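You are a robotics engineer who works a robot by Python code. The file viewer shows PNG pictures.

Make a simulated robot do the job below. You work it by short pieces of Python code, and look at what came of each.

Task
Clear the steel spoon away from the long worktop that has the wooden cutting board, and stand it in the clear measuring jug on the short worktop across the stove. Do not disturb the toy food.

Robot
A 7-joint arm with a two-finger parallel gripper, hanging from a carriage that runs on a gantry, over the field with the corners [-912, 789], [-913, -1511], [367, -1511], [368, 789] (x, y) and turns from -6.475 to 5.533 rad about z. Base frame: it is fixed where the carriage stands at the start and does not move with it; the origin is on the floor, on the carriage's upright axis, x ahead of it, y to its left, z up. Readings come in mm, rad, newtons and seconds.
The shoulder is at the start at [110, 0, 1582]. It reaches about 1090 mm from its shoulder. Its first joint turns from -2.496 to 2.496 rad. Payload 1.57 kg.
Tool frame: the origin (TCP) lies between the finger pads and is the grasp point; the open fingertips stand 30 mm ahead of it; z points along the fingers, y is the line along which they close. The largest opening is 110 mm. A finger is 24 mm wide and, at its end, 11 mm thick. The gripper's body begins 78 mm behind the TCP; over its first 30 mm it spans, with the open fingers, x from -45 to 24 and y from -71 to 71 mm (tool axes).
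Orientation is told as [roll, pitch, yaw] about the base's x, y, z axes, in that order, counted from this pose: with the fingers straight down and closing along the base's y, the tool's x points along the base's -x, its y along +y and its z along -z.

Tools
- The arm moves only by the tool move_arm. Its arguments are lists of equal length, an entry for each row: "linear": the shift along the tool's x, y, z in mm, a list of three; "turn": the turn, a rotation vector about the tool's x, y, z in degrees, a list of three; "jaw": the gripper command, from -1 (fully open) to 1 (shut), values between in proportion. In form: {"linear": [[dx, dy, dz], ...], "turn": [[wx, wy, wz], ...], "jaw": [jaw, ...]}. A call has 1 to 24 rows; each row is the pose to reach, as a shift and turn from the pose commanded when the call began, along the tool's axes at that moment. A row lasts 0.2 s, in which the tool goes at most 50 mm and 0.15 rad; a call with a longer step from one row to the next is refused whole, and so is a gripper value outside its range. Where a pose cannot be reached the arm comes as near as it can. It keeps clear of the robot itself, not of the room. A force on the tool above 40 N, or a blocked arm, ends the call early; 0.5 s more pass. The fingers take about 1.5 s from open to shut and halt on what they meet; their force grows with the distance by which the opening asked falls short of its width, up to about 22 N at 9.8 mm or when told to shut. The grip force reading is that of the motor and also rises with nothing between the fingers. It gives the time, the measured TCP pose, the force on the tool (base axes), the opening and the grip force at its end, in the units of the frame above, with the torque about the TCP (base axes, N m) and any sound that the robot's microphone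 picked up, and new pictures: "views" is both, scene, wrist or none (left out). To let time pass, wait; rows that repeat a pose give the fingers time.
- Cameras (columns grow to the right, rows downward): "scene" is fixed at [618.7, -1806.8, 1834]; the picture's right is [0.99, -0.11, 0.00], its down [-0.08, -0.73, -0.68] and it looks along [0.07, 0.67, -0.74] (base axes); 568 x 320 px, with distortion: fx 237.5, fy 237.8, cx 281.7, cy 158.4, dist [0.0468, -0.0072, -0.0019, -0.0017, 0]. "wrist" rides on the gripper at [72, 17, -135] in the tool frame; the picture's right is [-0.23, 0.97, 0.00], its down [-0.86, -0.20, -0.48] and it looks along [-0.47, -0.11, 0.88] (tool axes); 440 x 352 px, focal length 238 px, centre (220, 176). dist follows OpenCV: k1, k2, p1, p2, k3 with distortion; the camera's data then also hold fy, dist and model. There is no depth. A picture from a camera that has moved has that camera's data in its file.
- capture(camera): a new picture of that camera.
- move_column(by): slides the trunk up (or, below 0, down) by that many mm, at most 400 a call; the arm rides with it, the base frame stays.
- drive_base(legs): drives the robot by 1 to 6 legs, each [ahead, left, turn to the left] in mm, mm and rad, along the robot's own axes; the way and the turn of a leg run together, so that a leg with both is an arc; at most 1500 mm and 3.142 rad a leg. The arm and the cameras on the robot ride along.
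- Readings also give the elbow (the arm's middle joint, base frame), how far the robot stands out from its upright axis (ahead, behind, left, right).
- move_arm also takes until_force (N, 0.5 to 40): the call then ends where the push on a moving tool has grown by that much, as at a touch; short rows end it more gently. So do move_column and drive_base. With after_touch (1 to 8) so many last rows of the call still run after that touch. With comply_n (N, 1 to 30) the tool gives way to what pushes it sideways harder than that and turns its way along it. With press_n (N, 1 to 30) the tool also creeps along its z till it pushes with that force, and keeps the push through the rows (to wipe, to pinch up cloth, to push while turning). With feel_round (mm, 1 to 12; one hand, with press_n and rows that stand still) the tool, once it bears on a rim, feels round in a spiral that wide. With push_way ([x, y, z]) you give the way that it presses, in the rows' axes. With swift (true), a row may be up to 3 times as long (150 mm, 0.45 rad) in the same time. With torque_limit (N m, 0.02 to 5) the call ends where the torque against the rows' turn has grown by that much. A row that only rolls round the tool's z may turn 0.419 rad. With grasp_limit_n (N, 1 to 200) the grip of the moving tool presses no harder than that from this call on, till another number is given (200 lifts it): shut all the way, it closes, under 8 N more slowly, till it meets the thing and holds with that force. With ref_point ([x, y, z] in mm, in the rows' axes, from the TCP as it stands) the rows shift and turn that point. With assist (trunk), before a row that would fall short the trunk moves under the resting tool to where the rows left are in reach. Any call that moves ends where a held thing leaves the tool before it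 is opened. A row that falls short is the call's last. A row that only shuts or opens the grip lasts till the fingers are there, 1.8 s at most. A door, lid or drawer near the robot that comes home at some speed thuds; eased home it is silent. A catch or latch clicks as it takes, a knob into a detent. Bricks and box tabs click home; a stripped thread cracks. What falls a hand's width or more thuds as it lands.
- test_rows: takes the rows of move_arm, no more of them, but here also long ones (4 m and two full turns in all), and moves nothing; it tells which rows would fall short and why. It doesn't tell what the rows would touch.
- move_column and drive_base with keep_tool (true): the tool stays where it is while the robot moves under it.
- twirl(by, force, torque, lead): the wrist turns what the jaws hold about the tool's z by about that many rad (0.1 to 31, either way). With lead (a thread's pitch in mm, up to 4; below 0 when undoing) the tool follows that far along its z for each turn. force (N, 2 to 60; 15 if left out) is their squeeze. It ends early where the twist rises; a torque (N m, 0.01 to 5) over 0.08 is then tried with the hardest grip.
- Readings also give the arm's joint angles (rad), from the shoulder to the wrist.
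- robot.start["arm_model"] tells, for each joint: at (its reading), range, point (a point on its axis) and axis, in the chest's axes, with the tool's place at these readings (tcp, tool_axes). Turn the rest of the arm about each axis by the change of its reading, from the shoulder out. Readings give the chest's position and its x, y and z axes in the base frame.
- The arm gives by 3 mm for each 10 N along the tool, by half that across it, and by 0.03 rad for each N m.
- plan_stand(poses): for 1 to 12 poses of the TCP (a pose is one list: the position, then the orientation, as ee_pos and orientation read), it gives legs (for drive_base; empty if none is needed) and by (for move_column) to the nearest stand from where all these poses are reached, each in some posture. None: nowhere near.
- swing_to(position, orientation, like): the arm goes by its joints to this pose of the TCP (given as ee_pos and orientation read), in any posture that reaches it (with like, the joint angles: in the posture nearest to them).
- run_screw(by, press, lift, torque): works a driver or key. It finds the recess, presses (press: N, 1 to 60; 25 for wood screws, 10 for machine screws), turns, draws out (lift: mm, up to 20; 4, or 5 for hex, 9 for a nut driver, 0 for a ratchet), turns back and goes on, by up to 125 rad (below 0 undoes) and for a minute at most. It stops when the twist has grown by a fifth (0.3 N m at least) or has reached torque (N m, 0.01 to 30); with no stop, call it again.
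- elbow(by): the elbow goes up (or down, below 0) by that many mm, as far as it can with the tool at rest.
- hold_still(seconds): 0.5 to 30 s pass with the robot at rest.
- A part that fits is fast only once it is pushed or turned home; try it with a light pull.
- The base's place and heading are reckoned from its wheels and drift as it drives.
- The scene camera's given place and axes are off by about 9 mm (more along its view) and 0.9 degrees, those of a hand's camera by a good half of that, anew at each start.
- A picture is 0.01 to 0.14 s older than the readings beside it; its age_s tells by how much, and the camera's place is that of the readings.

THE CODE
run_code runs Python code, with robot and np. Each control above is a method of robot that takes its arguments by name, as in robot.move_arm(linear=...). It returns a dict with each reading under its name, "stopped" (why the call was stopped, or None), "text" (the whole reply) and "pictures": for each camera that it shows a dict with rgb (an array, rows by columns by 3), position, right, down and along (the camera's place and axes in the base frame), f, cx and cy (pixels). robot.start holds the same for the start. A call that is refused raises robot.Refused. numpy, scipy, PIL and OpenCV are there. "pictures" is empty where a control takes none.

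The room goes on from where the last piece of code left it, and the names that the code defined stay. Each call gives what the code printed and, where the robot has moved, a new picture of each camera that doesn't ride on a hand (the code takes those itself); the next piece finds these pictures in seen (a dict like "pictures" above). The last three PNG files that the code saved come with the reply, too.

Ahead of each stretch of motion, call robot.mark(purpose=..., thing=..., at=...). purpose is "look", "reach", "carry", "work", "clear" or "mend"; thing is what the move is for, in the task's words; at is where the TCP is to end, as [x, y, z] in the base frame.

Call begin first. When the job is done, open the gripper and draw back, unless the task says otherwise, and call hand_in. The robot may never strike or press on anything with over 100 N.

Request:
begin()

```text
The code runs in /workdir/runs/start0.
time_s: 0.0
ee_pos: [431.0, -546.9, 999.5]
orientation: [0.0, -0.001, -0.001]
force: [-0.9, -0.5, 0.1]
torque: [0.02, -0.02, 0.01]
gripper_width: 110.1
gripper_force: 0.1
joint angles: [0.45, 0.506, 0.4, -0.058, 0.038, -0.433, -1.258]
elbow: [370.6, -359.1, 1365.9]
trunk travel left (down, up): [-515.0, 80.0]
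robot x, y, heading: [-1.7, 3.0, -0.003]
stands out: [487.0, 140.0, 101.0, 618.0]
chest position: [0.2, -1.2, 1498.2]
chest axes: [[1.0, 0.0, 0.0], [0.0, 1.0, 0.0], [0.0, 0.0, 1.0]]
at 0 s; pictures: scene
```

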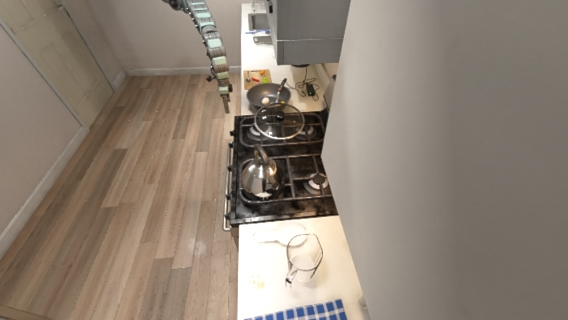

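```python
from PIL import Image
import cv2
print({k:v for k,v in robot.start.items() if k not in('pictures','text')})
def save(p,name,scale=2,box=None):
    im=Image.fromarray(p['rgb'] if isinstance(p,dict) else p)
    if box: im=im.crop(box)
    im=im.resize((int(im.width*scale),int(im.height*scale)),Image.BICUBIC)
    im.save(name)
s=robot.capture(camera='scene')['pictures']['scene']
w=robot.capture(camera='wrist')['pictures']['wrist']
print({k:v for k,v in s.items() if k!='rgb'})
print({k:v for k,v in w.items() if k!='rgb'})
save(s,'a.png',7,(205,0,355,140))
save(s,'b.png',6,(215,180,385,320))
save(w,'w.png',2)
```

```text
{'stopped': None, 'time_s': 0.0, 'ee_pos': [431.0, -546.9, 999.5], 'orientation': [0.0, -0.001, -0.001], 'force': [-0.9, -0.5, 0.1], 'torque': [0.02, -0.02, 0.01], 'gripper_width': 110.1, 'gripper_force': 0.1, 'joint angles': [0.45, 0.506, 0.4, -0.058, 0.038, -0.433, -1.258], 'elbow': [370.6, -359.1, 1365.9], 'trunk travel left (down, up)': [-515.0, 80.0], 'robot x, y, heading': [-1.7, 3.0, -0.003], 'stands out': [487.0, 140.0, 101.0, 618.0], 'chest position': [0.2, -1.2, 1498.2], 'chest axes': [[1.0, 0.0, 0.0], [0.0, 1.0, 0.0], [0.0, 0.0, 1.0]], 'arm_model': {'at': [0.45012, 0.50615, 0.39951, -0.05847, 0.03892, -0.43371, -1.25856], 'range': [[-2.46091, 2.46091], [-0.41888, 0.64577], [-0.62832, 0.62832], [-0.29671, 0.64577], [-2.86234, 2.86234], [-0.68068, 0.68068], [-3.00197, 3.00197]], 'point': [[110.0, 0.0, 85.0], [188.2, -37.8, -91.5], [289.7, -115.0, -98.0], [370.4, -360.1, -130.2], [389.6, -419.9, -147.5], [430.8, -547.4, -264.5], [430.8, -547.4, -324.5]], 'axis': [[0.0, 0.0, -1.0], [-1.3053, -2.7011, 0.0], [-0.0939, 0.0454, -1.9973], [-3.7912, -1.2668, 0.1495], [0.296, -0.9172, -0.2666], [-2.8551, -0.9212, -0.0003], [0.0001, 0.0, -1.0]], 'slides':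 [False, False, False, False, False, False, False], 'tcp': [430.8, -547.4, -497.5], 'tool_axes': [[-1.0, 0.0001, -0.0001], [0.0001, 1.0, 0.0], [0.0001, 0.0, -1.0]]}}
{'position': array([  618.7, -1806.8,  1834. ]), 'right': array([ 0.9943, -0.1069,  0.    ]), 'down': array([-0.0787, -0.7315, -0.6773]), 'along': array([ 0.0724,  0.6734, -0.7357]), 'f': 237.5, 'cx': 281.7, 'cy': 158.4, 'fy': 237.8, 'dist': array([ 0.0468, -0.0072, -0.0019, -0.0017,  0.    ]), 'model': 'radial', 'age_s': 0.045}
{'position': array([ 358.8, -529.5, 1134.2]), 'right': array([0.2264, 0.974 , 0.001 ]), 'down': array([ 0.8555, -0.1994,  0.4779]), 'along': array([ 0.4657, -0.1074, -0.8784]), 'f': 237.9, 'cx': 220.0, 'cy': 176.0, 'age_s': 0.043}
at 0 s; pictures: a.png, b.png, w.png
```

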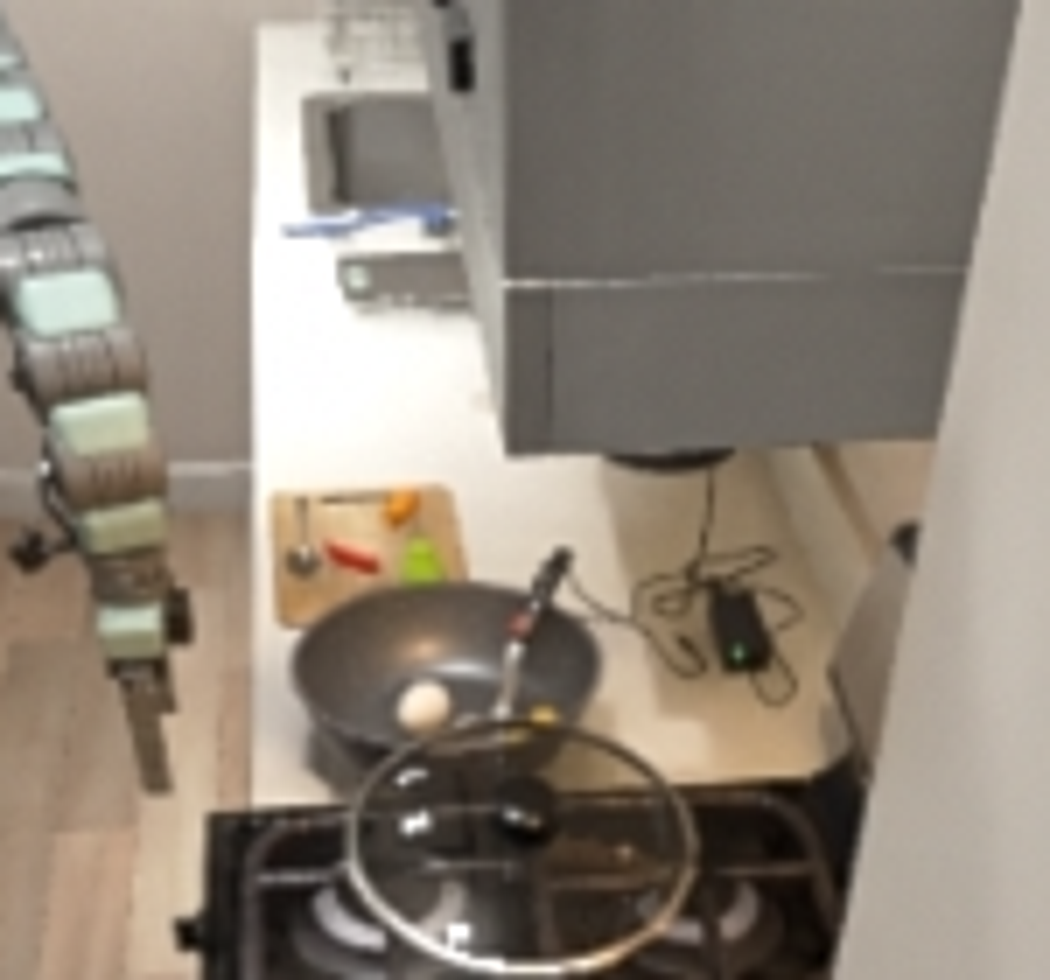

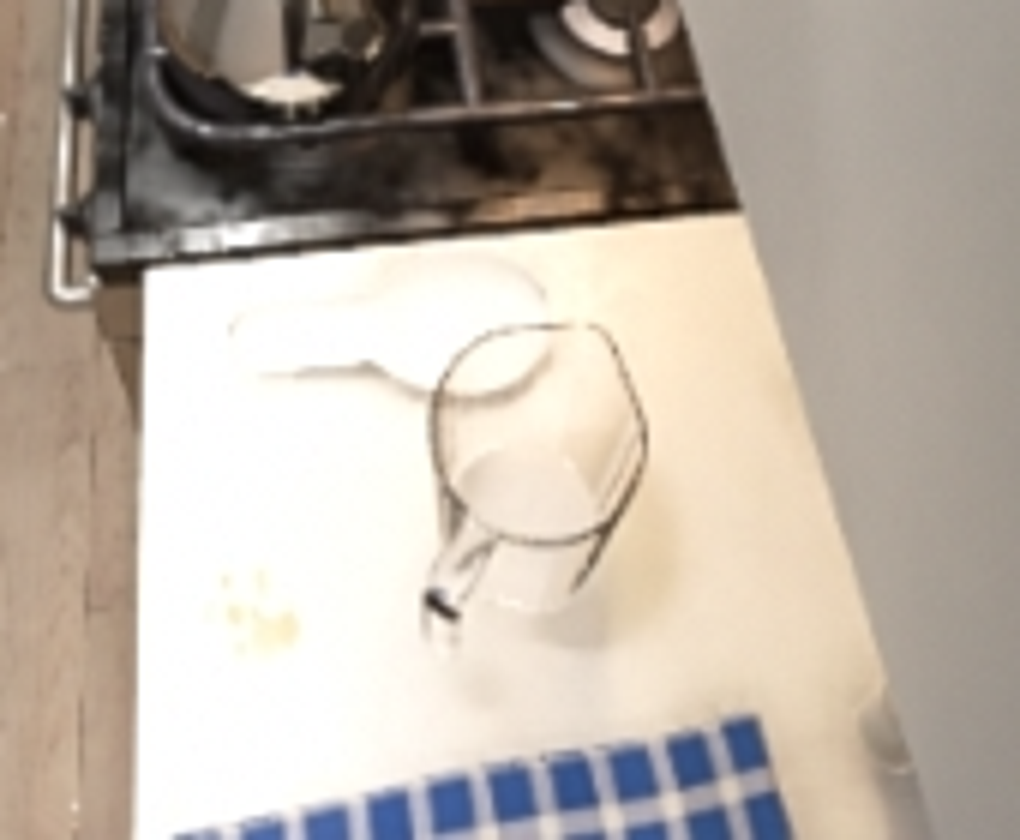

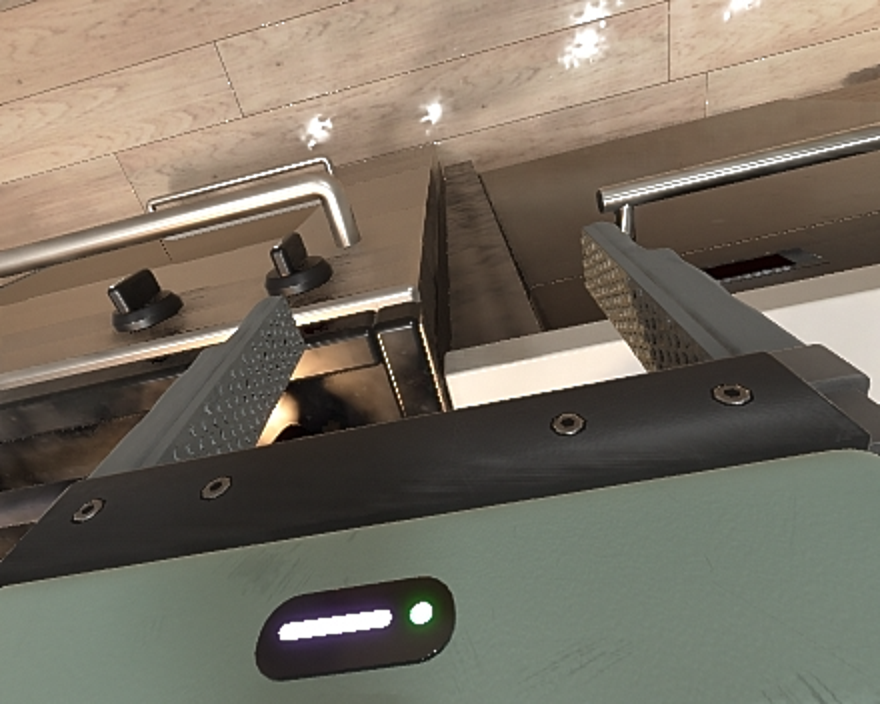

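```python
from scipy.spatial.transform import Rotation as Rot
def ray(p,u,v):
    K=np.array([[p['f'],0,p['cx']],[0,p.get('fy',p['f']),p['cy']],[0,0,1]])
    d=np.array(p.get('dist',np.zeros(5)),float)
    x,y=cv2.undistortPoints(np.array([[[u,v]]],float),K,d)[0,0]
    r=np.array(p['right'])*x+np.array(p['down'])*y+np.array(p['along'])
    return np.array(p['position']),r/np.linalg.norm(r)
def atz(p,u,v,z):
    o,r=ray(p,u,v); return o+r*(z-o[2])/r[2]
def proj(p,X):
    X=np.atleast_2d(np.array(X,float))-p['position']
    c=np.stack([X@p['right'],X@p['down'],X@p['along']],1)
    K=np.array([[p['f'],0,p['cx']],[0,p.get('fy',p['f']),p['cy']],[0,0,1]])
    d=np.array(p.get('dist',np.zeros(5)),float)
    return cv2.projectPoints(c,np.zeros(3),np.zeros(3),K,d)[0][:,0]
def tri(*obs):
    A=np.zeros((3,3));b=np.zeros(3);R=[]
    for p,u,v in obs:
        o,r=ray(p,u,v);M=np.eye(3)-np.outer(r,r);A+=M;b+=M@o;R.append((o,M))
    X=np.linalg.solve(A,b)
    return X,[round(float(np.linalg.norm(M@(X-o))),1) for o,M in R]
np.set_printoptions(precision=1,suppress=True)
s0,w0=s,w
print(tri((s,241,116),(w,224,186)))
for z in (850,900,920):
    print(z)
    for n,(u,v) in dict(corner=(241,116),far=(241.5,4),short1=(239,225),short2=(237.5,319),spoonbowl=(248.3,80),spoonend=(248.3,71),b1=(244,70),b2=(269,69.3),b3=(245,89),jugb=(301,268),wokc=(269,96),kettle=(260,178)).items():
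        print(' ',n,atz(s,u,v,z))
    print(' w',atz(w,224,186,z),atz(w,439,142,z))
save(s,'a.png',3)
```

```text
(array([ 494.2, -557.5,  899.8]), [2.5, 2.5])
850
  corner [ 485.6 -493.6  850. ]
  far [ 484.7 1910.1  850. ]
  short1 [  483.2 -1287.    850. ]
  short2 [  485.3 -1634.8   850. ]
  spoonbowl [541.3 -32.  850. ]
  spoonend [543.7 113.5 850. ]
  b1 [507.9 134.  850. ]
  b2 [718.5 125.6 850. ]
  b3 [ 514.3 -162.   850. ]
  jugb [  728.7 -1496.4   850. ]
  wokc [ 689.4 -274.8  850. ]
  kettle [  587.8 -1032.4   850. ]
 w [ 526.2 -562.4  850. ] [ 524.6 -283.8  850. ]
900
  corner [ 492.4 -560.3  900. ]
  far [ 491.5 1721.2  900. ]
  short1 [  490.1 -1313.4   900. ]
  short2 [  492.1 -1643.5   900. ]
  spoonbowl [ 545.2 -122.2  900. ]
  spoonend [547.5  16.  900. ]
  b1 [513.6  35.4 900. ]
  b2 [713.5  27.4 900. ]
  b3 [ 519.6 -245.6  900. ]
  jugb [  723.1 -1512.2   900. ]
  wokc [ 685.8 -352.7  900. ]
  kettle [  589.4 -1071.8   900. ]
 w [ 496.7 -556.6  900. ] [ 495.5 -327.   900. ]
920
  corner [ 495.1 -587.   920. ]
  far [ 494.2 1645.7  920. ]
  short1 [  492.8 -1324.    920. ]
  short2 [  494.8 -1647.    920. ]
  spoonbowl [ 546.8 -158.3  920. ]
  spoonend [549.  -23.1 920. ]
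  b1 [515.8  -4.1 920. ]
  b2 [711.4 -11.9 920. ]
  b3 [ 521.7 -279.   920. ]
  jugb [  720.9 -1518.5   920. ]
  wokc [ 684.3 -383.8  920. ]
  kettle [  590.  -1087.5   920. ]
 w [ 484.9 -554.3  920. ] [ 483.8 -344.3  920. ]
at 0 s; pictures: a.png
```

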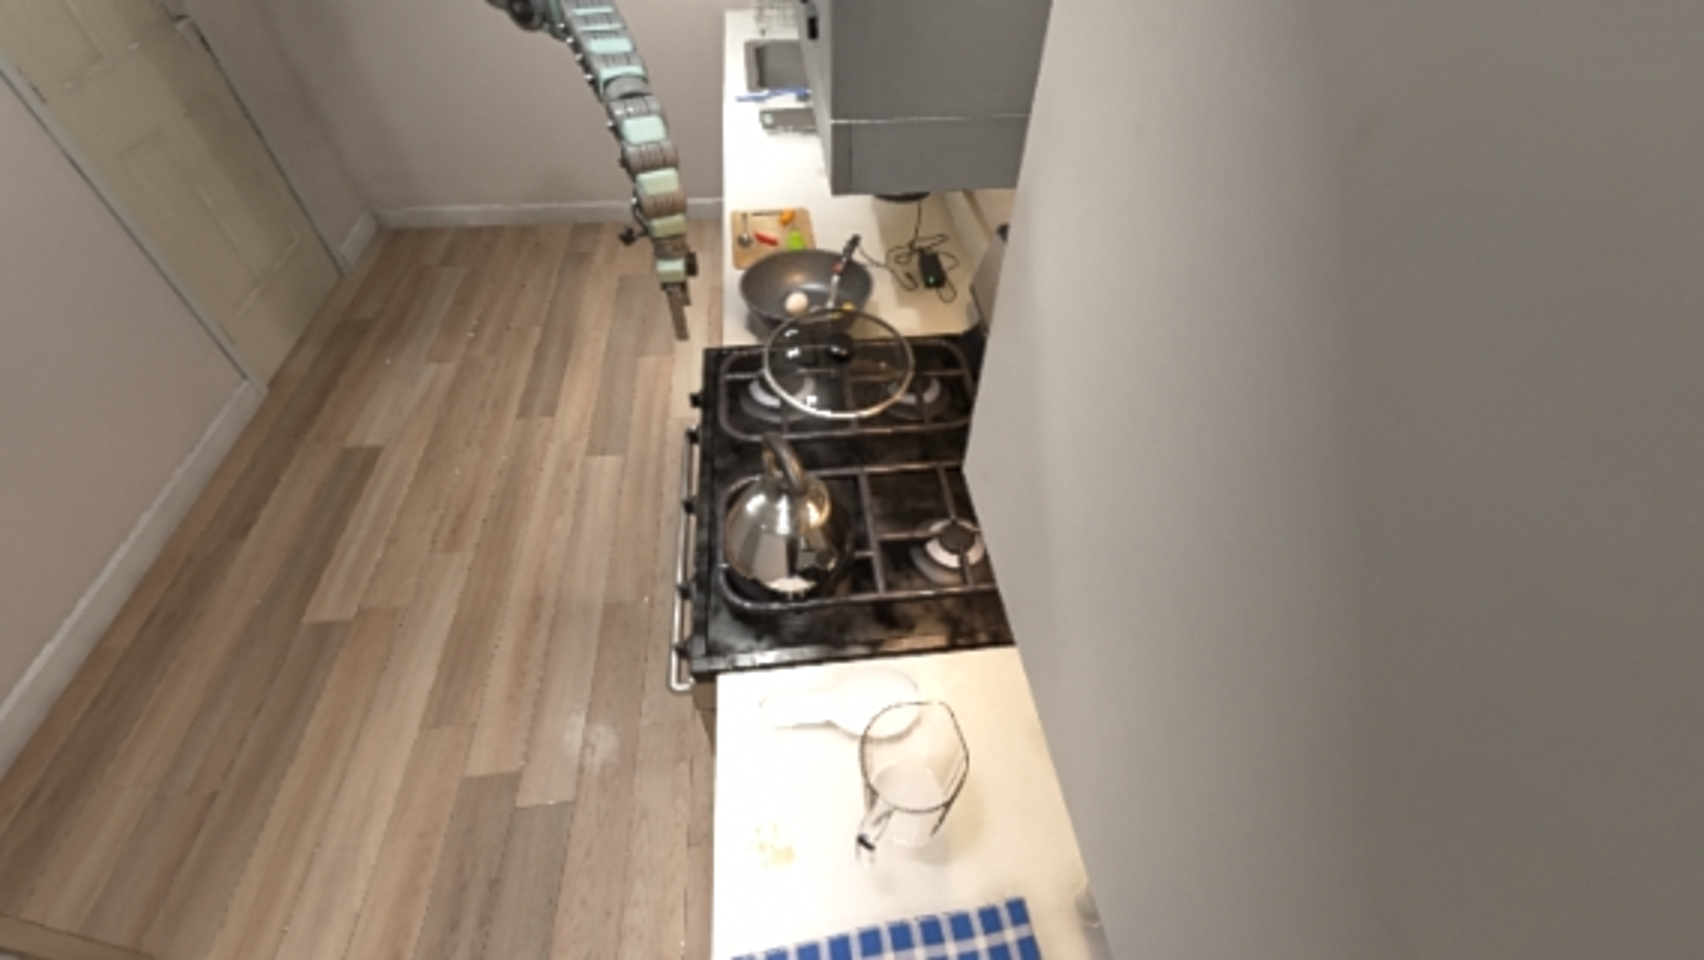

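```python
from scipy.spatial.transform import Slerp
from scipy.interpolate import CubicSpline
R0=np.diag([-1.,1,-1])
def o2R(o): return Rot.from_euler('xyz',o).as_matrix()@R0
def R2o(R): return Rot.from_matrix(R@R0).as_euler('xyz')
def toolR(yaw,tilt):
    # tilt>0: fingers lean toward the tool's +x (camera) side
    return Rot.from_euler('z',yaw,degrees=True).as_matrix()@R0@Rot.from_euler('y',tilt,degrees=True).as_matrix()
def rows(p0,Ra,Ps,Rs,jaws):
    lin=[(Ra.T@(np.array(p)-p0)).tolist() for p in Ps]
    tr=[Rot.from_matrix(Ra.T@R).as_rotvec(degrees=True).tolist() for R in Rs]
    if np.isscalar(jaws): jaws=[jaws]*len(Ps)
    return dict(linear=lin,turn=tr,jaw=[float(j) for j in jaws])
def ease(n,a=0.2):
    t=np.arange(1,n+1)/n; v=1/(1-a)
    return np.where(t<a,v*t*t/(2*a),np.where(t>1-a,1-v*(1-t)**2/(2*a),v*(t-a/2)))
def bez(C,t):
    C=[np.array(c,float) for c in C]
    tt=np.linspace(0,1,400)[:,None]
    P=[c[None]+0*tt for c in C]
    while len(P)>1: P=[(1-tt)*a+tt*b for a,b in zip(P[:-1],P[1:])]
    P=P[0]; L=np.r_[0,np.cumsum(np.linalg.norm(np.diff(P,axis=0),axis=1))]
    return np.stack([np.interp(t*L[-1],L,P[:,i]) for i in range(3)],1)
def slerp(Ra,Rb,t): return Slerp([0,1],Rot.from_matrix([Ra,Rb]))(np.clip(t,0,1)).as_matrix()
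def jw(mm): return 1-2*mm/110
p0=np.array(robot.start['ee_pos']);Ra=o2R(robot.start['orientation'])
for tilt in (25,35,45):
    Rg=toolR(90,tilt); print(tilt,Rg[:,2].round(2).tolist(),R2o(Rg).round(3).tolist())
    r=robot.test_rows(**rows(p0,Ra,[[546,10,1040],[546,-20,940]],[Rg,Rg],-1)); print(r['text'])
    print(robot.plan_stand(poses=[[546,10,1040,*R2o(Rg)],[546,-20,940,*R2o(Rg)]])['text'])
Rp=toolR(0,-30); print(Rp[:,2])
print(robot.plan_stand(poses=[[723,-1512,1220,*R2o(Rp)],[730,-1512,1040,*R2o(Rp)]]))
for z in (1350,1400,1450): print(z,atz(s,321,155,z),atz(s,369,319,z),atz(s,277.5,64.5,z))
for z in (1020,1040,1060,1080): print(z,[atz(s,*q,z) for q in [(287,250),(305,270.3),(322.5,253),(303,234.3),(315,234.5)]])
```

```text
25 [-0.0, -0.42, -0.91] [-0.0, 0.436, 1.571]
every row is in reach
legs: []
by: 0.0
35 [-0.0, -0.57, -0.82] [0.0, 0.611, 1.571]
every row is in reach
legs: []
by: 0.0
45 [-0.0, -0.71, -0.71] [-0.0, 0.785, 1.571]
every row is in reach
legs: []
by: 0.0
[ 0.5  0.  -0.9]
{'stopped': None, 'text': 'legs: [[300.0, -900.0, 0.0]]\nby: -100.0', 'legs': [[300.0, -900.0, 0.0]], 'by': -100.0, 'pictures': {}}
1350 [  777.3 -1362.7  1350. ] [  773.7 -1745.5  1350. ] [ 707.1 -818.2 1350. ]
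1400 [  760.9 -1408.6  1400. ] [  757.7 -1751.9  1400. ] [ 698.  -920.4 1400. ]
1450 [  744.6 -1454.5  1450. ] [  741.7 -1758.2  1450. ] [  688.9 -1022.5  1450. ]
1020 [array([  671.5, -1487.5,  1020. ]), array([  721.4, -1558.3,  1020. ]), array([  790.1, -1510.2,  1020. ]), array([  735.4, -1438. ,  1020. ]), array([  778.1, -1443.2,  1020. ])]
1040 [array([  670.2, -1495.3,  1040. ]), array([  718.9, -1564.4,  1040. ]), array([  785.9, -1517.5,  1040. ]), array([  732.5, -1447. ,  1040. ]), array([  774.2, -1452.2,  1040. ])]
1060 [array([  668.9, -1503.2,  1060. ]), array([  716.4, -1570.5,  1060. ]), array([  781.7, -1524.8,  1060. ]), array([  729.7, -1456.1,  1060. ]), array([  770.3, -1461.1,  1060. ])]
1080 [array([  667.6, -1511. ,  1080. ]), array([  713.8, -1576.6,  1080. ]), array([  777.4, -1532.1,  1080. ]), array([  726.8, -1465.2,  1080. ]), array([  766.3, -1470. ,  1080. ])]
at 0 s; pictures: scene
```

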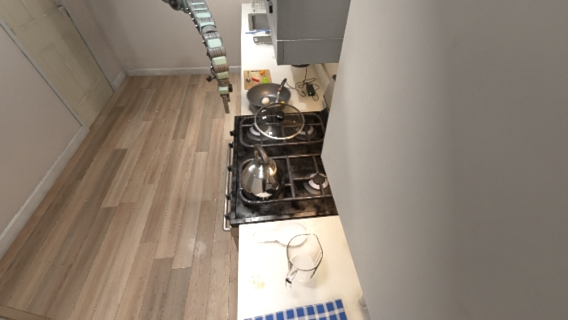

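```python
Rg=toolR(90,35)
t=ease(19)
Ps=bez([p0,[425,-350,1070],[470,-60,1090],[546,25,1030]],t)
Rs=slerp(Ra,Rg,t)
rw=rows(p0,Ra,Ps,Rs,-1+(jw(60)+1)*t)
tr=robot.test_rows(**rw);print(tr['text'])
if 'every row' in tr['text']:
    robot.mark(purpose='reach',thing='steel spoon',at=[546,25,1030])
    r=robot.move_arm(**rw,views='both');print(r['text'])
    w1=r['pictures']['wrist'];s1=r['pictures']['scene']
    save(w1,'w.png',3)
```

```text
would fall short: row 6, 7, 8, 9, 10, 11, 12, 13, 14, 15, 16, 17, 18, 19 (row 6: joint 3, 6 at its end (1 is at the shoulder); short by 31.0 mm and 0.087 rad; another posture of the arm reaches the last pose; with assist the robot looks for a place from which the rows are in reach)
at 0 s; pictures: scene
```

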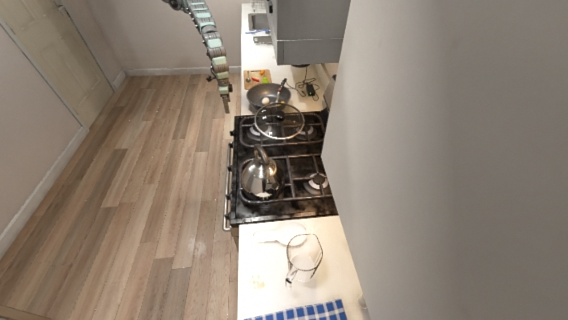

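```python
am=robot.start['arm_model']
from scipy.optimize import least_squares
Q0=np.array(am['at']);RG=np.array(am['range']);PT=np.array(am['point']);AX=np.array(am['axis'])
def fk(q,allp=False):
    R=np.eye(3);t=np.zeros(3);pts=[]
    for i in range(7):
        pts.append(R@PT[i]+t)
        Ri=Rot.from_rotvec(AX[i]*(q[i]-Q0[i])).as_matrix()
        t=t+R@(PT[i]-Ri@PT[i]);R=R@Ri
    p=R@np.array(am['tcp'])+t;Rt=R@np.array(am['tool_axes']).T
    return (p,Rt,np.array(pts)) if allp else (p,Rt)
def ik(p,R,chest,q0,head=0):
    H=Rot.from_euler('z',head).as_matrix()
    pl=H.T@(np.array(p)-chest);Rl=H.T@R
    mid=RG.mean(1);hw=(RG[:,1]-RG[:,0])/2
    def f(q):
        a,B=fk(q)
        return np.r_[a-pl,300*Rot.from_matrix(Rl.T@B).as_rotvec(),3*((q-mid)/hw)**2]
    so=least_squares(f,np.clip(q0,RG[:,0]+1e-3,RG[:,1]-1e-3),bounds=(RG[:,0],RG[:,1]))
    return so.x,np.linalg.norm(so.fun[:6]),((so.x-mid)/hw)
for ch in ([0,0,1498],[0,570,1498],[0,300,1498]):
  for P in ([546,25,1030],[546,-20,940],[546,-20,1180]):
    q,e,n=ik(P,Rg,np.array(ch),Q0);print(ch,P,q.round(2).tolist(),round(e,1),n.round(2).tolist())
for z in (980,1000,1020): print([atz(s,*q,z) for q in [(246.7,95),(290.7,94),(270,83),(252,87)]])
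for C in ([p0,[546,25,1030]],[p0,[440,-300,1020],[500,-80,1040],[546,25,1030]],[p0,[460,-350,1050],[520,-120,1050],[546,25,1030]]):
    Ps=bez(C,t)
    print(robot.test_rows(**rows(p0,Ra,Ps,Rs,-1))['text'])
```

```text
[0, 0, 1498] [546, 25, 1030] [-1.21, 0.62, 0.63, -0.3, -1.23, -0.32, -0.61] 1.5 [-0.49, 0.95, 1.0, -1.0, -0.43, -0.47, -0.2]
[0, 0, 1498] [546, -20, 940] [-1.08, 0.48, 0.5, -0.26, -0.84, -0.23, -0.77] 0.1 [-0.44, 0.69, 0.8, -0.93, -0.29, -0.34, -0.26]
[0, 0, 1498] [546, -20, 1180] [-0.79, 0.65, 0.34, -0.3, -0.96, -0.43, -0.75] 100.6 [-0.32, 1.0, 0.54, -1.0, -0.34, -0.63, -0.25]
[0, 570, 1498] [546, 25, 1030] [0.2, 0.54, 0.33, -0.16, -0.75, -0.2, -1.89] 0.0 [0.08, 0.79, 0.53, -0.71, -0.26, -0.3, -0.63]
[0, 570, 1498] [546, -20, 940] [0.92, 0.42, -0.15, -0.01, -0.73, -0.31, -1.86] 0.0 [0.37, 0.57, -0.24, -0.4, -0.25, -0.46, -0.62]
[0, 570, 1498] [546, -20, 1180] [0.22, 0.65, 0.37, -0.14, -0.77, -0.29, -2.18] 0.1 [0.09, 1.0, 0.59, -0.67, -0.27, -0.42, -0.73]
[0, 300, 1498] [546, 25, 1030] [-0.6, 0.6, 0.63, -0.3, -1.54, -0.23, -0.87] 14.5 [-0.24, 0.91, 1.0, -1.0, -0.54, -0.34, -0.29]
[0, 300, 1498] [546, -20, 940] [-0.5, 0.45, 0.52, -0.22, -0.93, -0.15, -1.23] 0.1 [-0.2, 0.64, 0.82, -0.84, -0.33, -0.21, -0.41]
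[0, 300, 1498] [546, -20, 1180] [-0.59, 0.65, 0.63, -0.11, -1.04, -0.4, -1.83] 87.5 [-0.24, 1.0, 1.0, -0.6, -0.36, -0.58, -0.61]
[array([ 538.4, -451.5,  980. ]), array([ 821.3, -469.1,  980. ]), array([ 698.3, -320.7,  980. ]), array([ 574.7, -359.2,  980. ])]
[array([ 540.3, -483.2, 1000. ]), array([ 816.6, -500.4, 1000. ]), array([ 696.4, -355.5, 1000. ]), array([ 575.7, -393.1, 1000. ])]
[array([ 542.2, -514.9, 1020. ]), array([ 811.8, -531.7, 1020. ]), array([ 694.5, -390.3, 1020. ]), array([ 576.7, -427. , 1020. ])]
every row is in reach
every row is in reach
every row is in reach
at 0 s; pictures: scene
```

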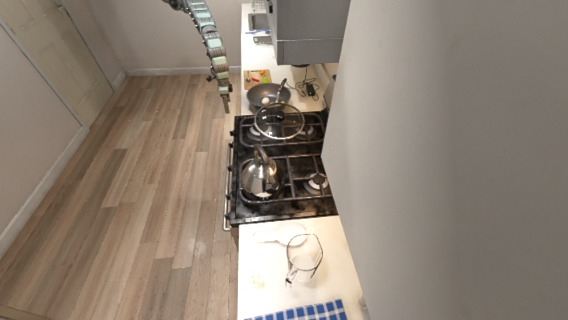

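```python
Ps=bez([p0,[460,-350,1050],[520,-120,1050],[546,25,1030]],t)
rw=rows(p0,Ra,Ps,Rs,-1+(jw(60)+1)*t)
robot.mark(purpose='reach',thing='steel spoon',at=[546,25,1030])
r=robot.move_arm(**rw,views='both');print(r['text'])
w1=robot.capture(camera='wrist')['pictures']['wrist'];s1=r['pictures']['scene']
save(w1,'w.png',3)
```

```text
time_s: 2.1
ee_pos: [446.9, -465.1, 1016.8]
orientation: [-0.058, 0.082, 0.22]
force: [0.6, 0.7, -1.3]
torque: [-0.05, 0.02, -0.02]
gripper_width: 99.7
gripper_force: 0.0
joint angles: [0.108, 0.653, 0.627, -0.197, -0.572, -0.309, -1.218]
elbow: [388.8, -301.1, 1432.2]
out of reach, approached as far as the arm can: row 5 (row 5: joint 2, 3 at its end (1 is at the shoulder); short by 34.0 mm and 0.087 rad)
joints allow a turn about the tool's z of: [4.189, -1.745]
trunk travel left (down, up): [-515.0, 80.0]
robot x, y, heading: [-1.7, 3.0, -0.003]
stands out: [524.0, 140.0, 100.0, 531.0]
chest position: [0.2, -1.2, 1498.0]
chest axes: [[1.0, 0.0, 0.0], [0.0, 1.0, 0.0], [0.0, 0.0, 1.0]]
at 2 s; pictures: scene, w.png
```

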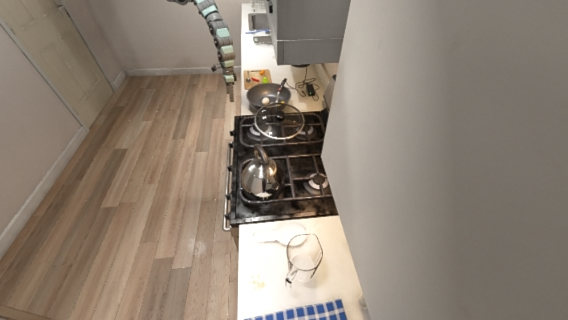

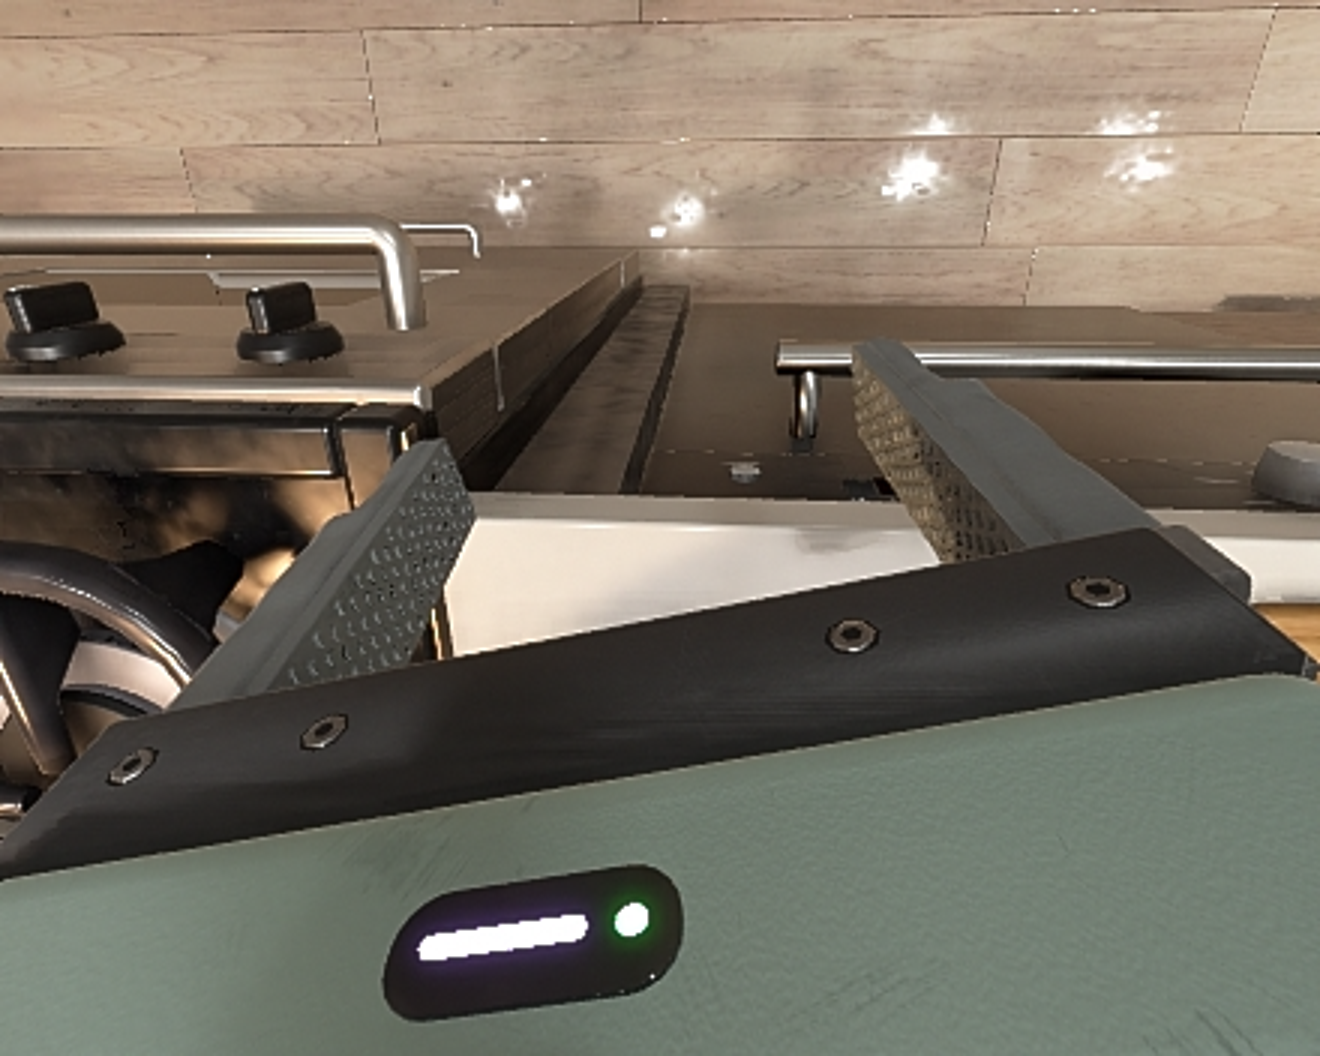

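```python
p1=np.array(r['ee_pos']);R1=o2R(r['orientation']);q1=np.array(r['joint angles'])
print(fk(q1)[0]+r['chest position'],p1)
def chk(ch,seq,q,head=0):
    out=[]
    for P,R in seq:
        q,e,n=ik(P,R,np.array(ch,float),q,head);out.append((round(e),round(float(np.abs(n).max()),2)))
    return out,q
for dx,dy in ((0,500),(0,560),(-80,500),(-80,560),(-150,500),(-150,400),(-200,300)):
    st=p1+[dx,dy,0];tt=np.linspace(0.15,1,6)
    seq=list(zip(bez([st,[546,25,1020]],tt),slerp(R1,Rg,tt)))+[([546,-20,940],Rg),([546,-20,1060],Rg)]
    o,q=chk([dx,dy,1498],seq,q1);print(dx,dy,o,q.round(2).tolist())
```

```text
[ 410.7 -447.9 1039.8] [ 446.9 -465.1 1016.8]
0 500 [(0, 0.9), (0, 0.88), (0, 0.87), (0, 0.85), (0, 0.83), (0, 0.81), (0, 0.64), (0, 0.87)] [0.08, 0.57, 0.4, -0.19, -0.92, -0.2, -1.78]
0 560 [(0, 0.89), (0, 0.86), (0, 0.84), (0, 0.82), (0, 0.8), (0, 0.78), (0, 0.59), (0, 0.77)] [1.21, 0.52, -0.38, -0.09, -0.64, -0.34, -1.74]
-80 500 [(0, 0.89), (0, 0.86), (0, 0.82), (0, 0.79), (0, 0.76), (0, 0.74), (0, 0.63), (0, 0.73)] [1.01, 0.5, -0.33, -0.04, -0.66, -0.4, -1.72]
-80 560 [(0, 0.88), (0, 0.83), (0, 0.79), (0, 0.75), (0, 0.71), (0, 0.69), (29, 0.68), (0, 0.68)] [0.79, 0.48, -0.12, 0.02, -0.59, -0.4, -2.0]
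-150 500 [(0, 0.88), (0, 0.83), (0, 0.77), (0, 0.72), (0, 0.67), (0, 0.63), (44, 0.64), (10, 0.67)] [0.46, 0.46, 0.02, 0.06, -0.53, -0.43, -2.02]
-150 400 [(0, 0.89), (0, 0.86), (0, 0.83), (0, 0.78), (0, 0.74), (0, 0.7), (5, 0.59), (0, 0.72)] [0.77, 0.5, -0.3, -0.03, -0.67, -0.44, -1.59]
-200 300 [(0, 0.9), (0, 0.87), (0, 0.83), (0, 0.78), (0, 0.72), (0, 0.66), (13, 0.63), (0, 0.72)] [0.51, 0.5, -0.24, -0.03, -0.66, -0.46, -1.48]
at 2 s; pictures: none, as the robot has not moved
```

```python
def rx(a): c,s_=np.cos(a),np.sin(a);return np.array([[1,0,0],[0,c,-s_],[0,s_,c]])
def ry(a): c,s_=np.cos(a),np.sin(a);return np.array([[c,0,s_],[0,1,0],[-s_,0,c]])
def rz(a): c,s_=np.cos(a),np.sin(a);return np.array([[c,-s_,0],[s_,c,0],[0,0,1]])
RT=np.eye(3)
def fk(q,allp=False):
    p=np.array([110.,0,0]);R=rz(-q[0]);pts=[p]
    for M,L in [(ry(-q[1]),65)]*3+[(rx(-q[2]),65)]*2+[(ry(-q[3]),65)]*4+[(rz(-q[4]),60),(ry(-q[5]),65),(ry(-q[5]),65),(ry(-q[5]),60),(rz(-q[6]),173)]:
        R=R@M;p=p-R[:,2]*L;pts.append(p)
    return (p,R@RT,np.array(pts)) if allp else (p,R@RT)
p,R=fk(Q0);print(p,am['tcp']);RT=R.T@np.array(am['tool_axes']).T;RT=Rot.from_matrix(RT).as_matrix();print(RT.round(2).tolist())
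print(fk(q1)[0]+r['chest position'],p1,R2o(fk(q1)[1]).round(3).tolist())
for dx,dy in ((0,500),(0,560),(-80,500),(-80,560),(-150,500),(-150,400),(-200,300)):
    st=p1+[dx,dy,0];tt=np.linspace(0.15,1,6)
    seq=list(zip(bez([st,[546,25,1020]],tt),slerp(R1,Rg,tt)))+[([546,-20,940],Rg),([546,-20,1060],Rg)]
    o,q=chk([dx,dy,1498],seq,q1);print(dx,dy,o,q.round(2).tolist())
```

```text
[ 430.2 -546.9 -497.4] [430.8, -547.4, -497.5]
[[-1.0, -0.0, 0.0], [-0.0, 1.0, -0.0], [-0.0, -0.0, -1.0]]
[ 447.  -466.5 1018.1] [ 446.9 -465.1 1016.8] [-0.062, 0.08, 0.219]
0 500 [(0, 1.0), (0, 1.0), (0, 1.0), (0, 1.0), (0, 1.0), (1, 1.0), (0, 0.71), (0, 0.85)] [0.33, 0.24, 0.31, 0.33, -0.02, -0.58, -2.24]
0 560 [(0, 1.0), (0, 1.0), (0, 0.93), (0, 0.88), (0, 0.82), (0, 0.77), (0, 0.74), (0, 0.78)] [0.4, 0.3, 0.27, 0.25, -0.1, -0.5, -2.35]
-80 500 [(0, 1.0), (0, 0.98), (0, 0.91), (0, 0.86), (0, 0.8), (0, 0.73), (0, 0.62), (0, 0.73)] [0.89, 0.34, -0.23, 0.2, -0.76, -0.5, -2.18]
-80 560 [(0, 1.0), (0, 0.93), (0, 0.85), (0, 0.76), (0, 0.68), (0, 0.72), (26, 0.64), (0, 0.69)] [0.91, 0.43, -0.17, 0.07, -0.62, -0.41, -2.06]
-150 500 [(0, 1.0), (0, 0.92), (0, 0.81), (0, 0.69), (0, 0.62), (1, 0.64), (42, 0.6), (9, 0.68)] [0.56, 0.48, -0.02, -0.01, -0.58, -0.37, -1.92]
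-150 400 [(0, 1.0), (0, 1.0), (0, 0.93), (0, 0.87), (0, 0.78), (0, 0.68), (6, 0.56), (0, 0.76)] [0.71, 0.36, -0.24, 0.16, -0.79, -0.52, -1.96]
-200 300 [(0, 1.0), (0, 1.0), (0, 0.95), (0, 0.88), (0, 0.69), (0, 0.65), (16, 0.56), (0, 0.77)] [0.55, 0.4, -0.24, 0.11, -0.77, -0.53, -1.73]
at 2 s; pictures: none, as the robot has not moved
```

```python
robot.mark(purpose='reach',thing='steel spoon',at=[546,25,1020])
r=robot.drive_base(legs=[[-80,500,0]]);print(r['text'])
p1=np.array(r['ee_pos']);R1=o2R(r['orientation'])
t=ease(13)
Ps=bez([p1,[546,25,1020]],t);Rs=slerp(R1,Rg,t)
rw=rows(p1,R1,Ps,Rs,jw(100)+(jw(56)-jw(100))*t)
tr=robot.test_rows(**rw);print(tr['text'])
if 'every row' in tr['text'] and not r['stopped']:
    r=robot.move_arm(**rw,views='both');print(r['text'])
    w1=robot.capture(camera='wrist')['pictures']['wrist'];s1=r['pictures']['scene']
    save(w1,'w.png',3)
```

```text
time_s: 5.1
ee_pos: [367.4, 38.1, 1016.5]
orientation: [-0.057, 0.081, 0.223]
force: [-0.6, -0.3, -0.2]
torque: [-0.03, 0.0, -0.01]
gripper_width: 99.7
gripper_force: 0.1
joint angles: [0.108, 0.653, 0.627, -0.197, -0.572, -0.309, -1.218]
elbow: [310.0, 201.7, 1432.9]
trunk travel left (down, up): [-515.0, 80.0]
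robot x, y, heading: [-83.5, 502.5, -0.001]
stands out: [524.0, 140.0, 100.0, 531.0]
chest position: [-82.2, 502.6, 1497.2]
chest axes: [[1.0, 0.0029, 0.0], [-0.0029, 1.0, 0.0], [0.0, 0.0, 1.0]]
every row is in reach
time_s: 8.2
ee_pos: [544.8, 25.8, 1019.1]
orientation: [-0.001, 0.614, 1.571]
force: [-0.8, 0.1, 0.2]
torque: [0.04, 0.01, -0.01]
gripper_width: 55.7
gripper_force: 0.1
joint angles: [-0.021, 0.555, 0.405, -0.168, -0.834, -0.223, -1.775]
elbow: [430.2, 304.2, 1378.4]
joints allow a turn about the tool's z of: [5.061, -1.571]
trunk travel left (down, up): [-515.0, 80.0]
robot x, y, heading: [-83.5, 502.9, -0.001]
stands out: [681.0, 140.0, 100.0, 505.0]
chest position: [-81.9, 501.3, 1496.9]
chest axes: [[1.0, 0.0029, 0.0], [-0.0029, 1.0, -0.0001], [0.0, 0.0001, 1.0]]
at 8 s; pictures: scene, w.png
```

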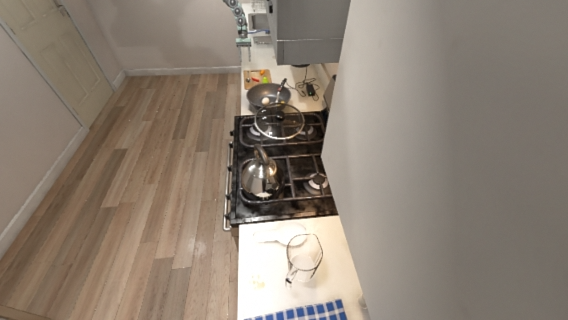

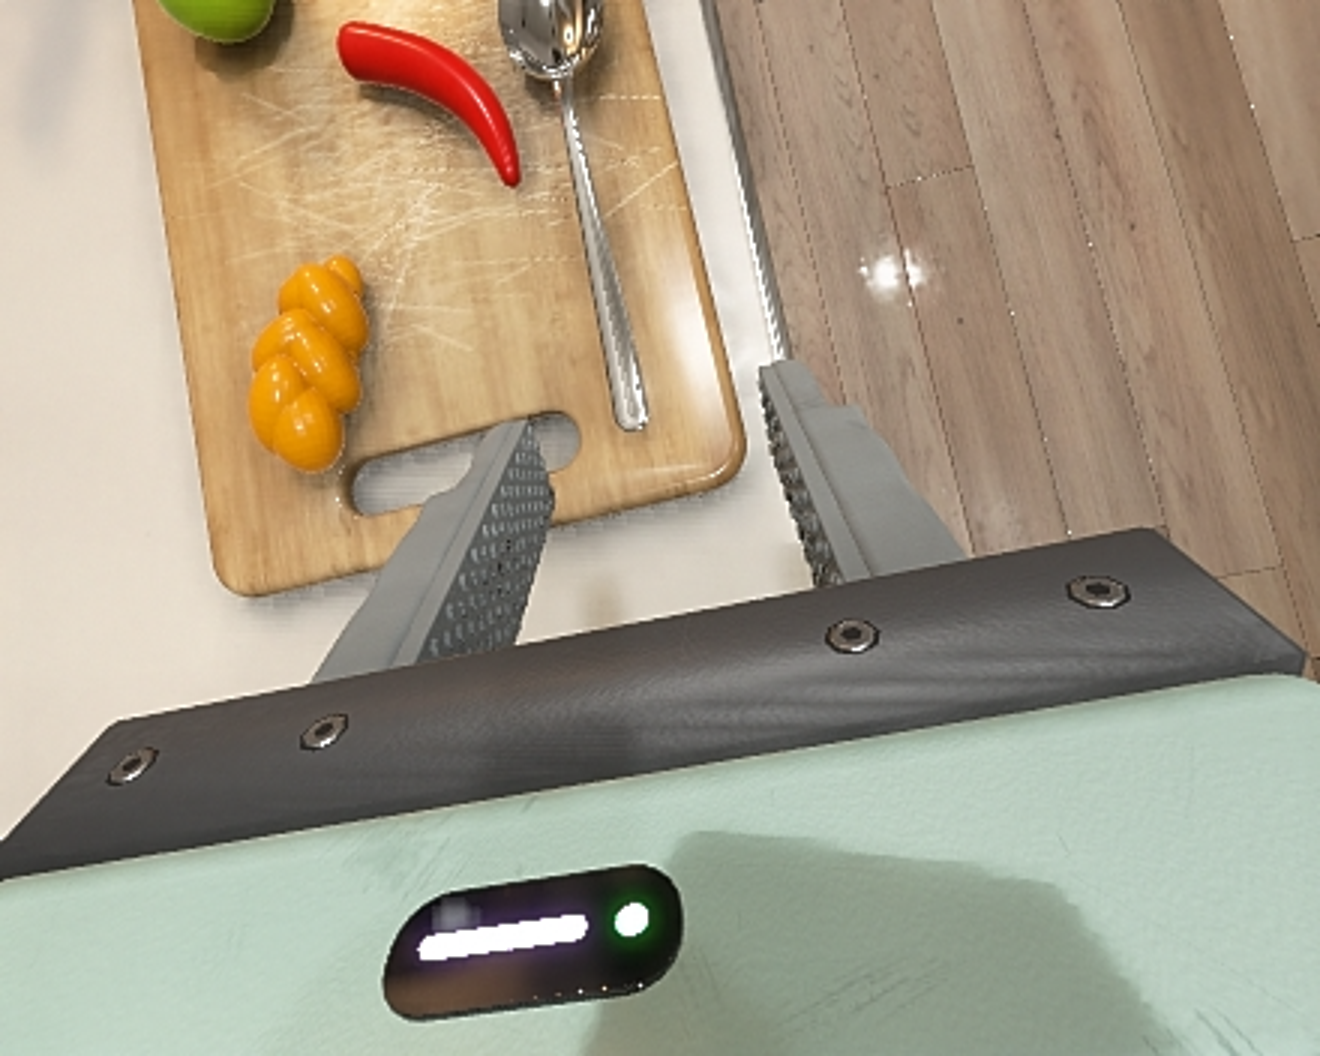

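```python
p2=np.array(r['ee_pos']);R2=o2R(r['orientation'])
for z in (910,918,926):
    print(z,{n:atz(w1,u/3-.33,v/3-.33,z).round(1).tolist() for n,(u,v) in dict(end=(634,430),wl=(614,412),wr=(648,410),mid=(599,250),neck=(563,82),bl=(498,15),br=(603,5),chilli=(514,184),bc=(745,470),bc2=(222,597)).items()})
print(atz(w1,790/3,360/3,900),atz(w1,712/3,0,900))
# finger outline overlay
im=cv2.resize(w1['rgb'],None,fx=3,fy=3,interpolation=cv2.INTER_CUBIC).copy()
for sy in (-1,1):
    P=[p2+R2@np.array([x,sy*27.85,z]) for x,z in ((12,-30),(12,0),(12,30),(0,30),(-12,30),(-12,0),(-12,-30))]
    for u,v in proj(w1,P): cv2.circle(im,(int(u*3+1),int(v*3+1)),3,(255,0,255),-1)
save(im,'w.png',2,(380,200,980,700))
save(s1,'a.png',14,(225,30,295,100))
```

```text
910 {'end': [560.1, -26.9, 910.0], 'wl': [566.3, -35.4, 910.0], 'wr': [553.5, -33.3, 910.0], 'mid': [560.5, -100.3, 910.0], 'neck': [562.3, -173.8, 910.0], 'bl': [583.8, -211.1, 910.0], 'br': [540.5, -202.0, 910.0], 'chilli': [589.3, -136.4, 910.0], 'bc': [522.5, -3.2, 910.0], 'bc2': [735.3, 3.5, 910.0]}
918 {'end': [559.1, -24.7, 918.0], 'wl': [565.2, -33.0, 918.0], 'wr': [552.7, -30.9, 918.0], 'mid': [559.5, -95.8, 918.0], 'neck': [561.3, -167.1, 918.0], 'bl': [582.1, -203.2, 918.0], 'br': [540.1, -194.4, 918.0], 'chilli': [587.5, -130.8, 918.0], 'bc': [522.6, -1.7, 918.0], 'bc2': [728.9, 4.8, 918.0]}
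926 {'end': [558.1, -22.5, 926.0], 'wl': [564.0, -30.5, 926.0], 'wr': [551.9, -28.5, 926.0], 'mid': [558.5, -91.4, 926.0], 'neck': [560.2, -160.4, 926.0], 'bl': [580.3, -195.3, 926.0], 'br': [539.7, -186.9, 926.0], 'chilli': [585.6, -125.2, 926.0], 'bc': [522.8, -0.2, 926.0], 'bc2': [722.5, 6.1, 926.0]}
[496.7 -42.9 900. ] [ 496.4 -199.2  900. ]
at 8 s; pictures: w.png, a.png
```

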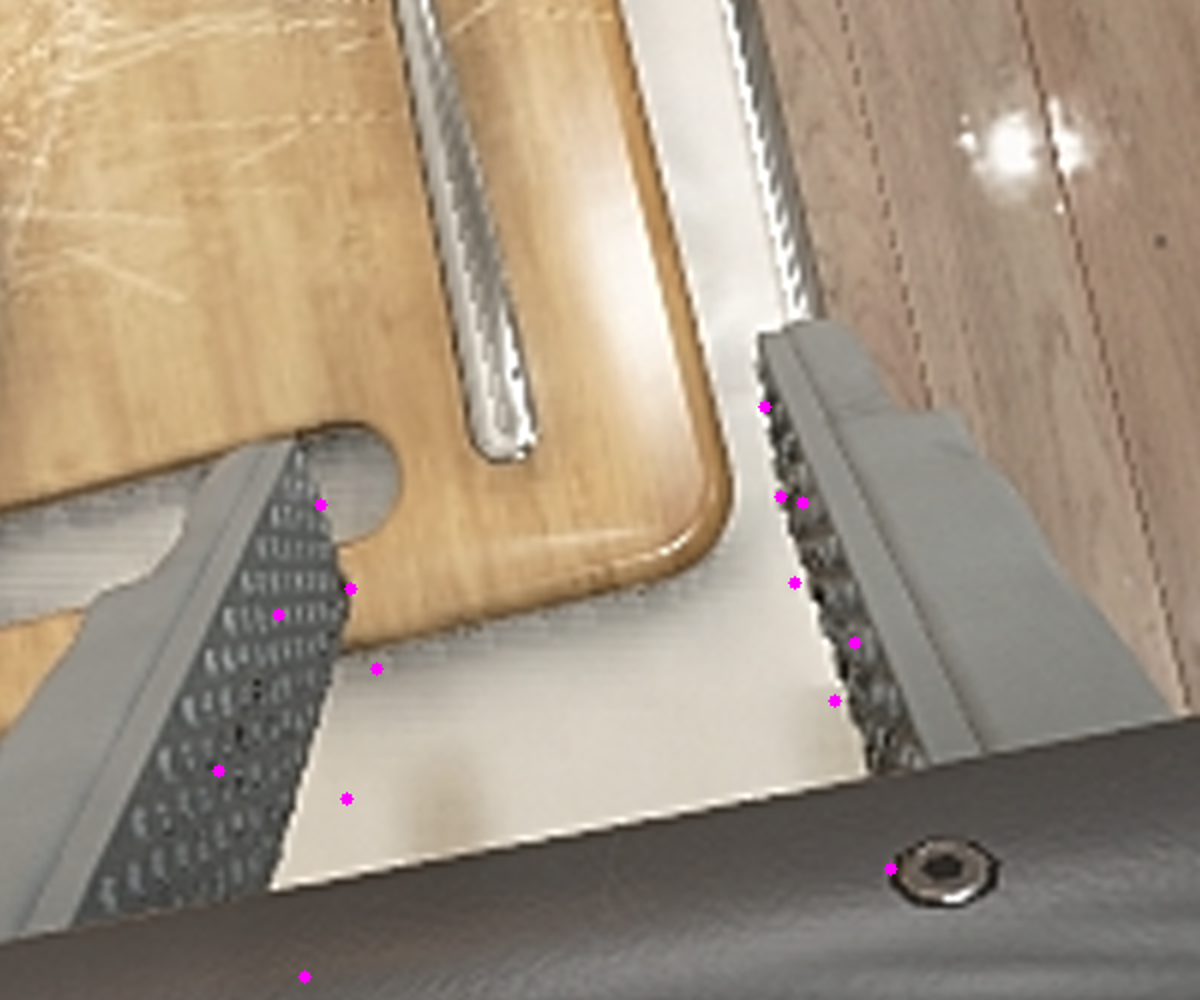

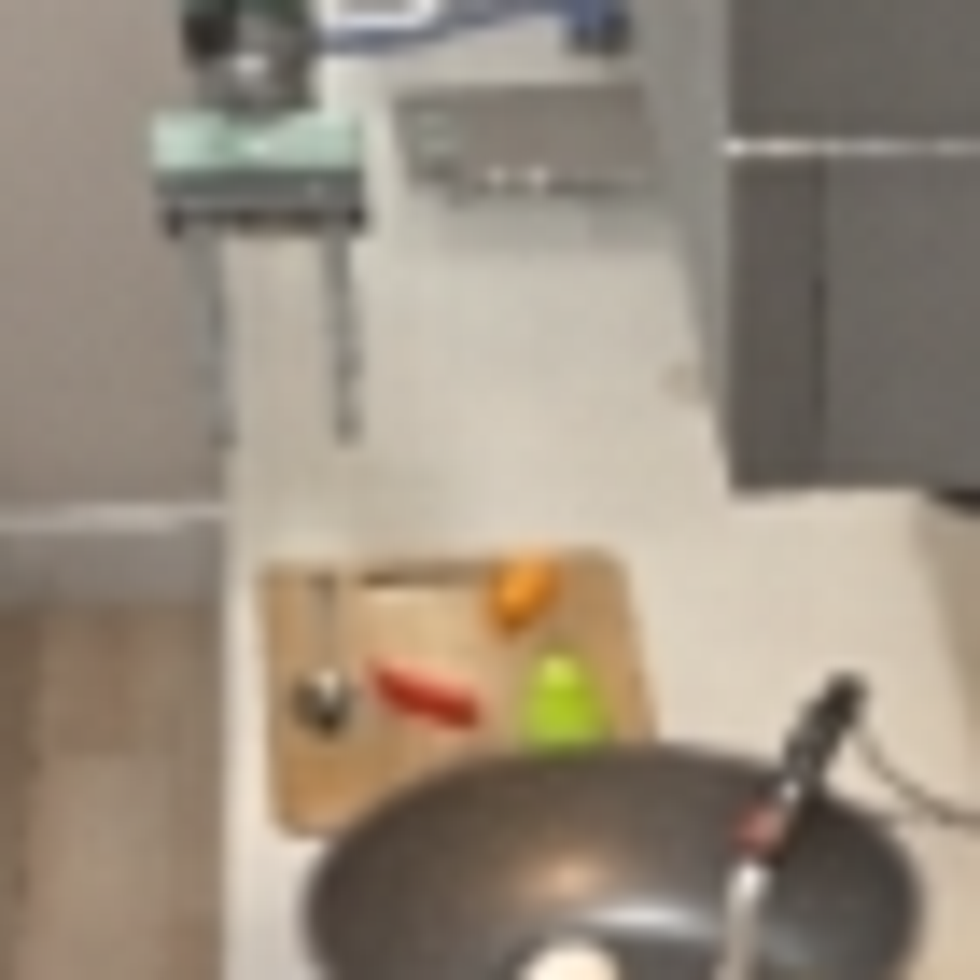

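```python
def totool(pic,p,R):
    d=dict(pic);d['position']=R.T@(pic['position']-p)
    for k in('right','down','along'): d[k]=R.T@pic[k]
    return d
def aty(p,u,v,y):
    o,r_=ray(p,u,v); return o+r_*(y-o[1])/r_[1]
t0=totool(w0,p0,Ra);t1=totool(w1,p2,R2)
print({k:np.round(t1[k],3).tolist() for k in('position','right','down','along')})
for u,v in((283,297),(305,345),(172,462),(258,445)): print('L0',aty(t0,u/2-.25,v/2-.25,-55))
for u,v in((583,231),(583,280),(712,360),(648,372)): print('R0',aty(t0,u/2-.25,v/2-.25,55))
for u,v in((530,418),(555,497),(416,662),(515,645)): print('L1',aty(t1,u/3-.33,v/3-.33,-27.85))
for u,v in((443,440),(477,517),(290,685),(412,660)): print('Lm',aty(t1,u/3-.33,v/3-.33,-49.85))
for u,v in((853,347),(855,422),(1012,552),(940,562)): print('Rm',aty(t1,u/3-.33,v/3-.33,49.85))
for sy in(-1,1): print((proj(s1,p2+R2@np.array([0,sy*33,30]))[0]+.5-[225,30])*14)
save(w0,'w.png',6,(60,90,400,260))
```

```text
{'position': [71.662, 16.862, -134.491], 'right': [-0.227, 0.974, 0.001], 'down': [-0.855, -0.199, -0.48], 'along': [-0.467, -0.11, 0.877]}
L0 [ 20.4 -55.   31.6]
L0 [ -1.4 -55.   33.4]
L0 [ 17.  -55.  -55.5]
L0 [ -3.8 -55.  -25.2]
R0 [21.9 55.  25.2]
R0 [ 1.7 55.  31.8]
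R0 [ 20.8  55.  -61.2]
R0 [ -0.7  55.  -30.3]
L1 [ 20.9 -27.9  30.8]
L1 [ -0.2 -27.9  29.2]
L1 [ 20.7 -27.9 -61.3]
L1 [ -1.6 -27.9 -29.8]
Lm [ 20.9 -49.9  29. ]
Lm [ -1.8 -49.9  30.7]
Lm [ 17.5 -49.9 -56.4]
Lm [ -3.  -49.9 -26.2]
Rm [21.3 49.9 28. ]
Rm [ 0.2 49.9 35. ]
Rm [ 16.5  49.9 -56.1]
Rm [ -3.4  49.9 -26.6]
[370.5 418.7]
[248.8 424. ]
at 8 s; pictures: none, as the robot has not moved
```

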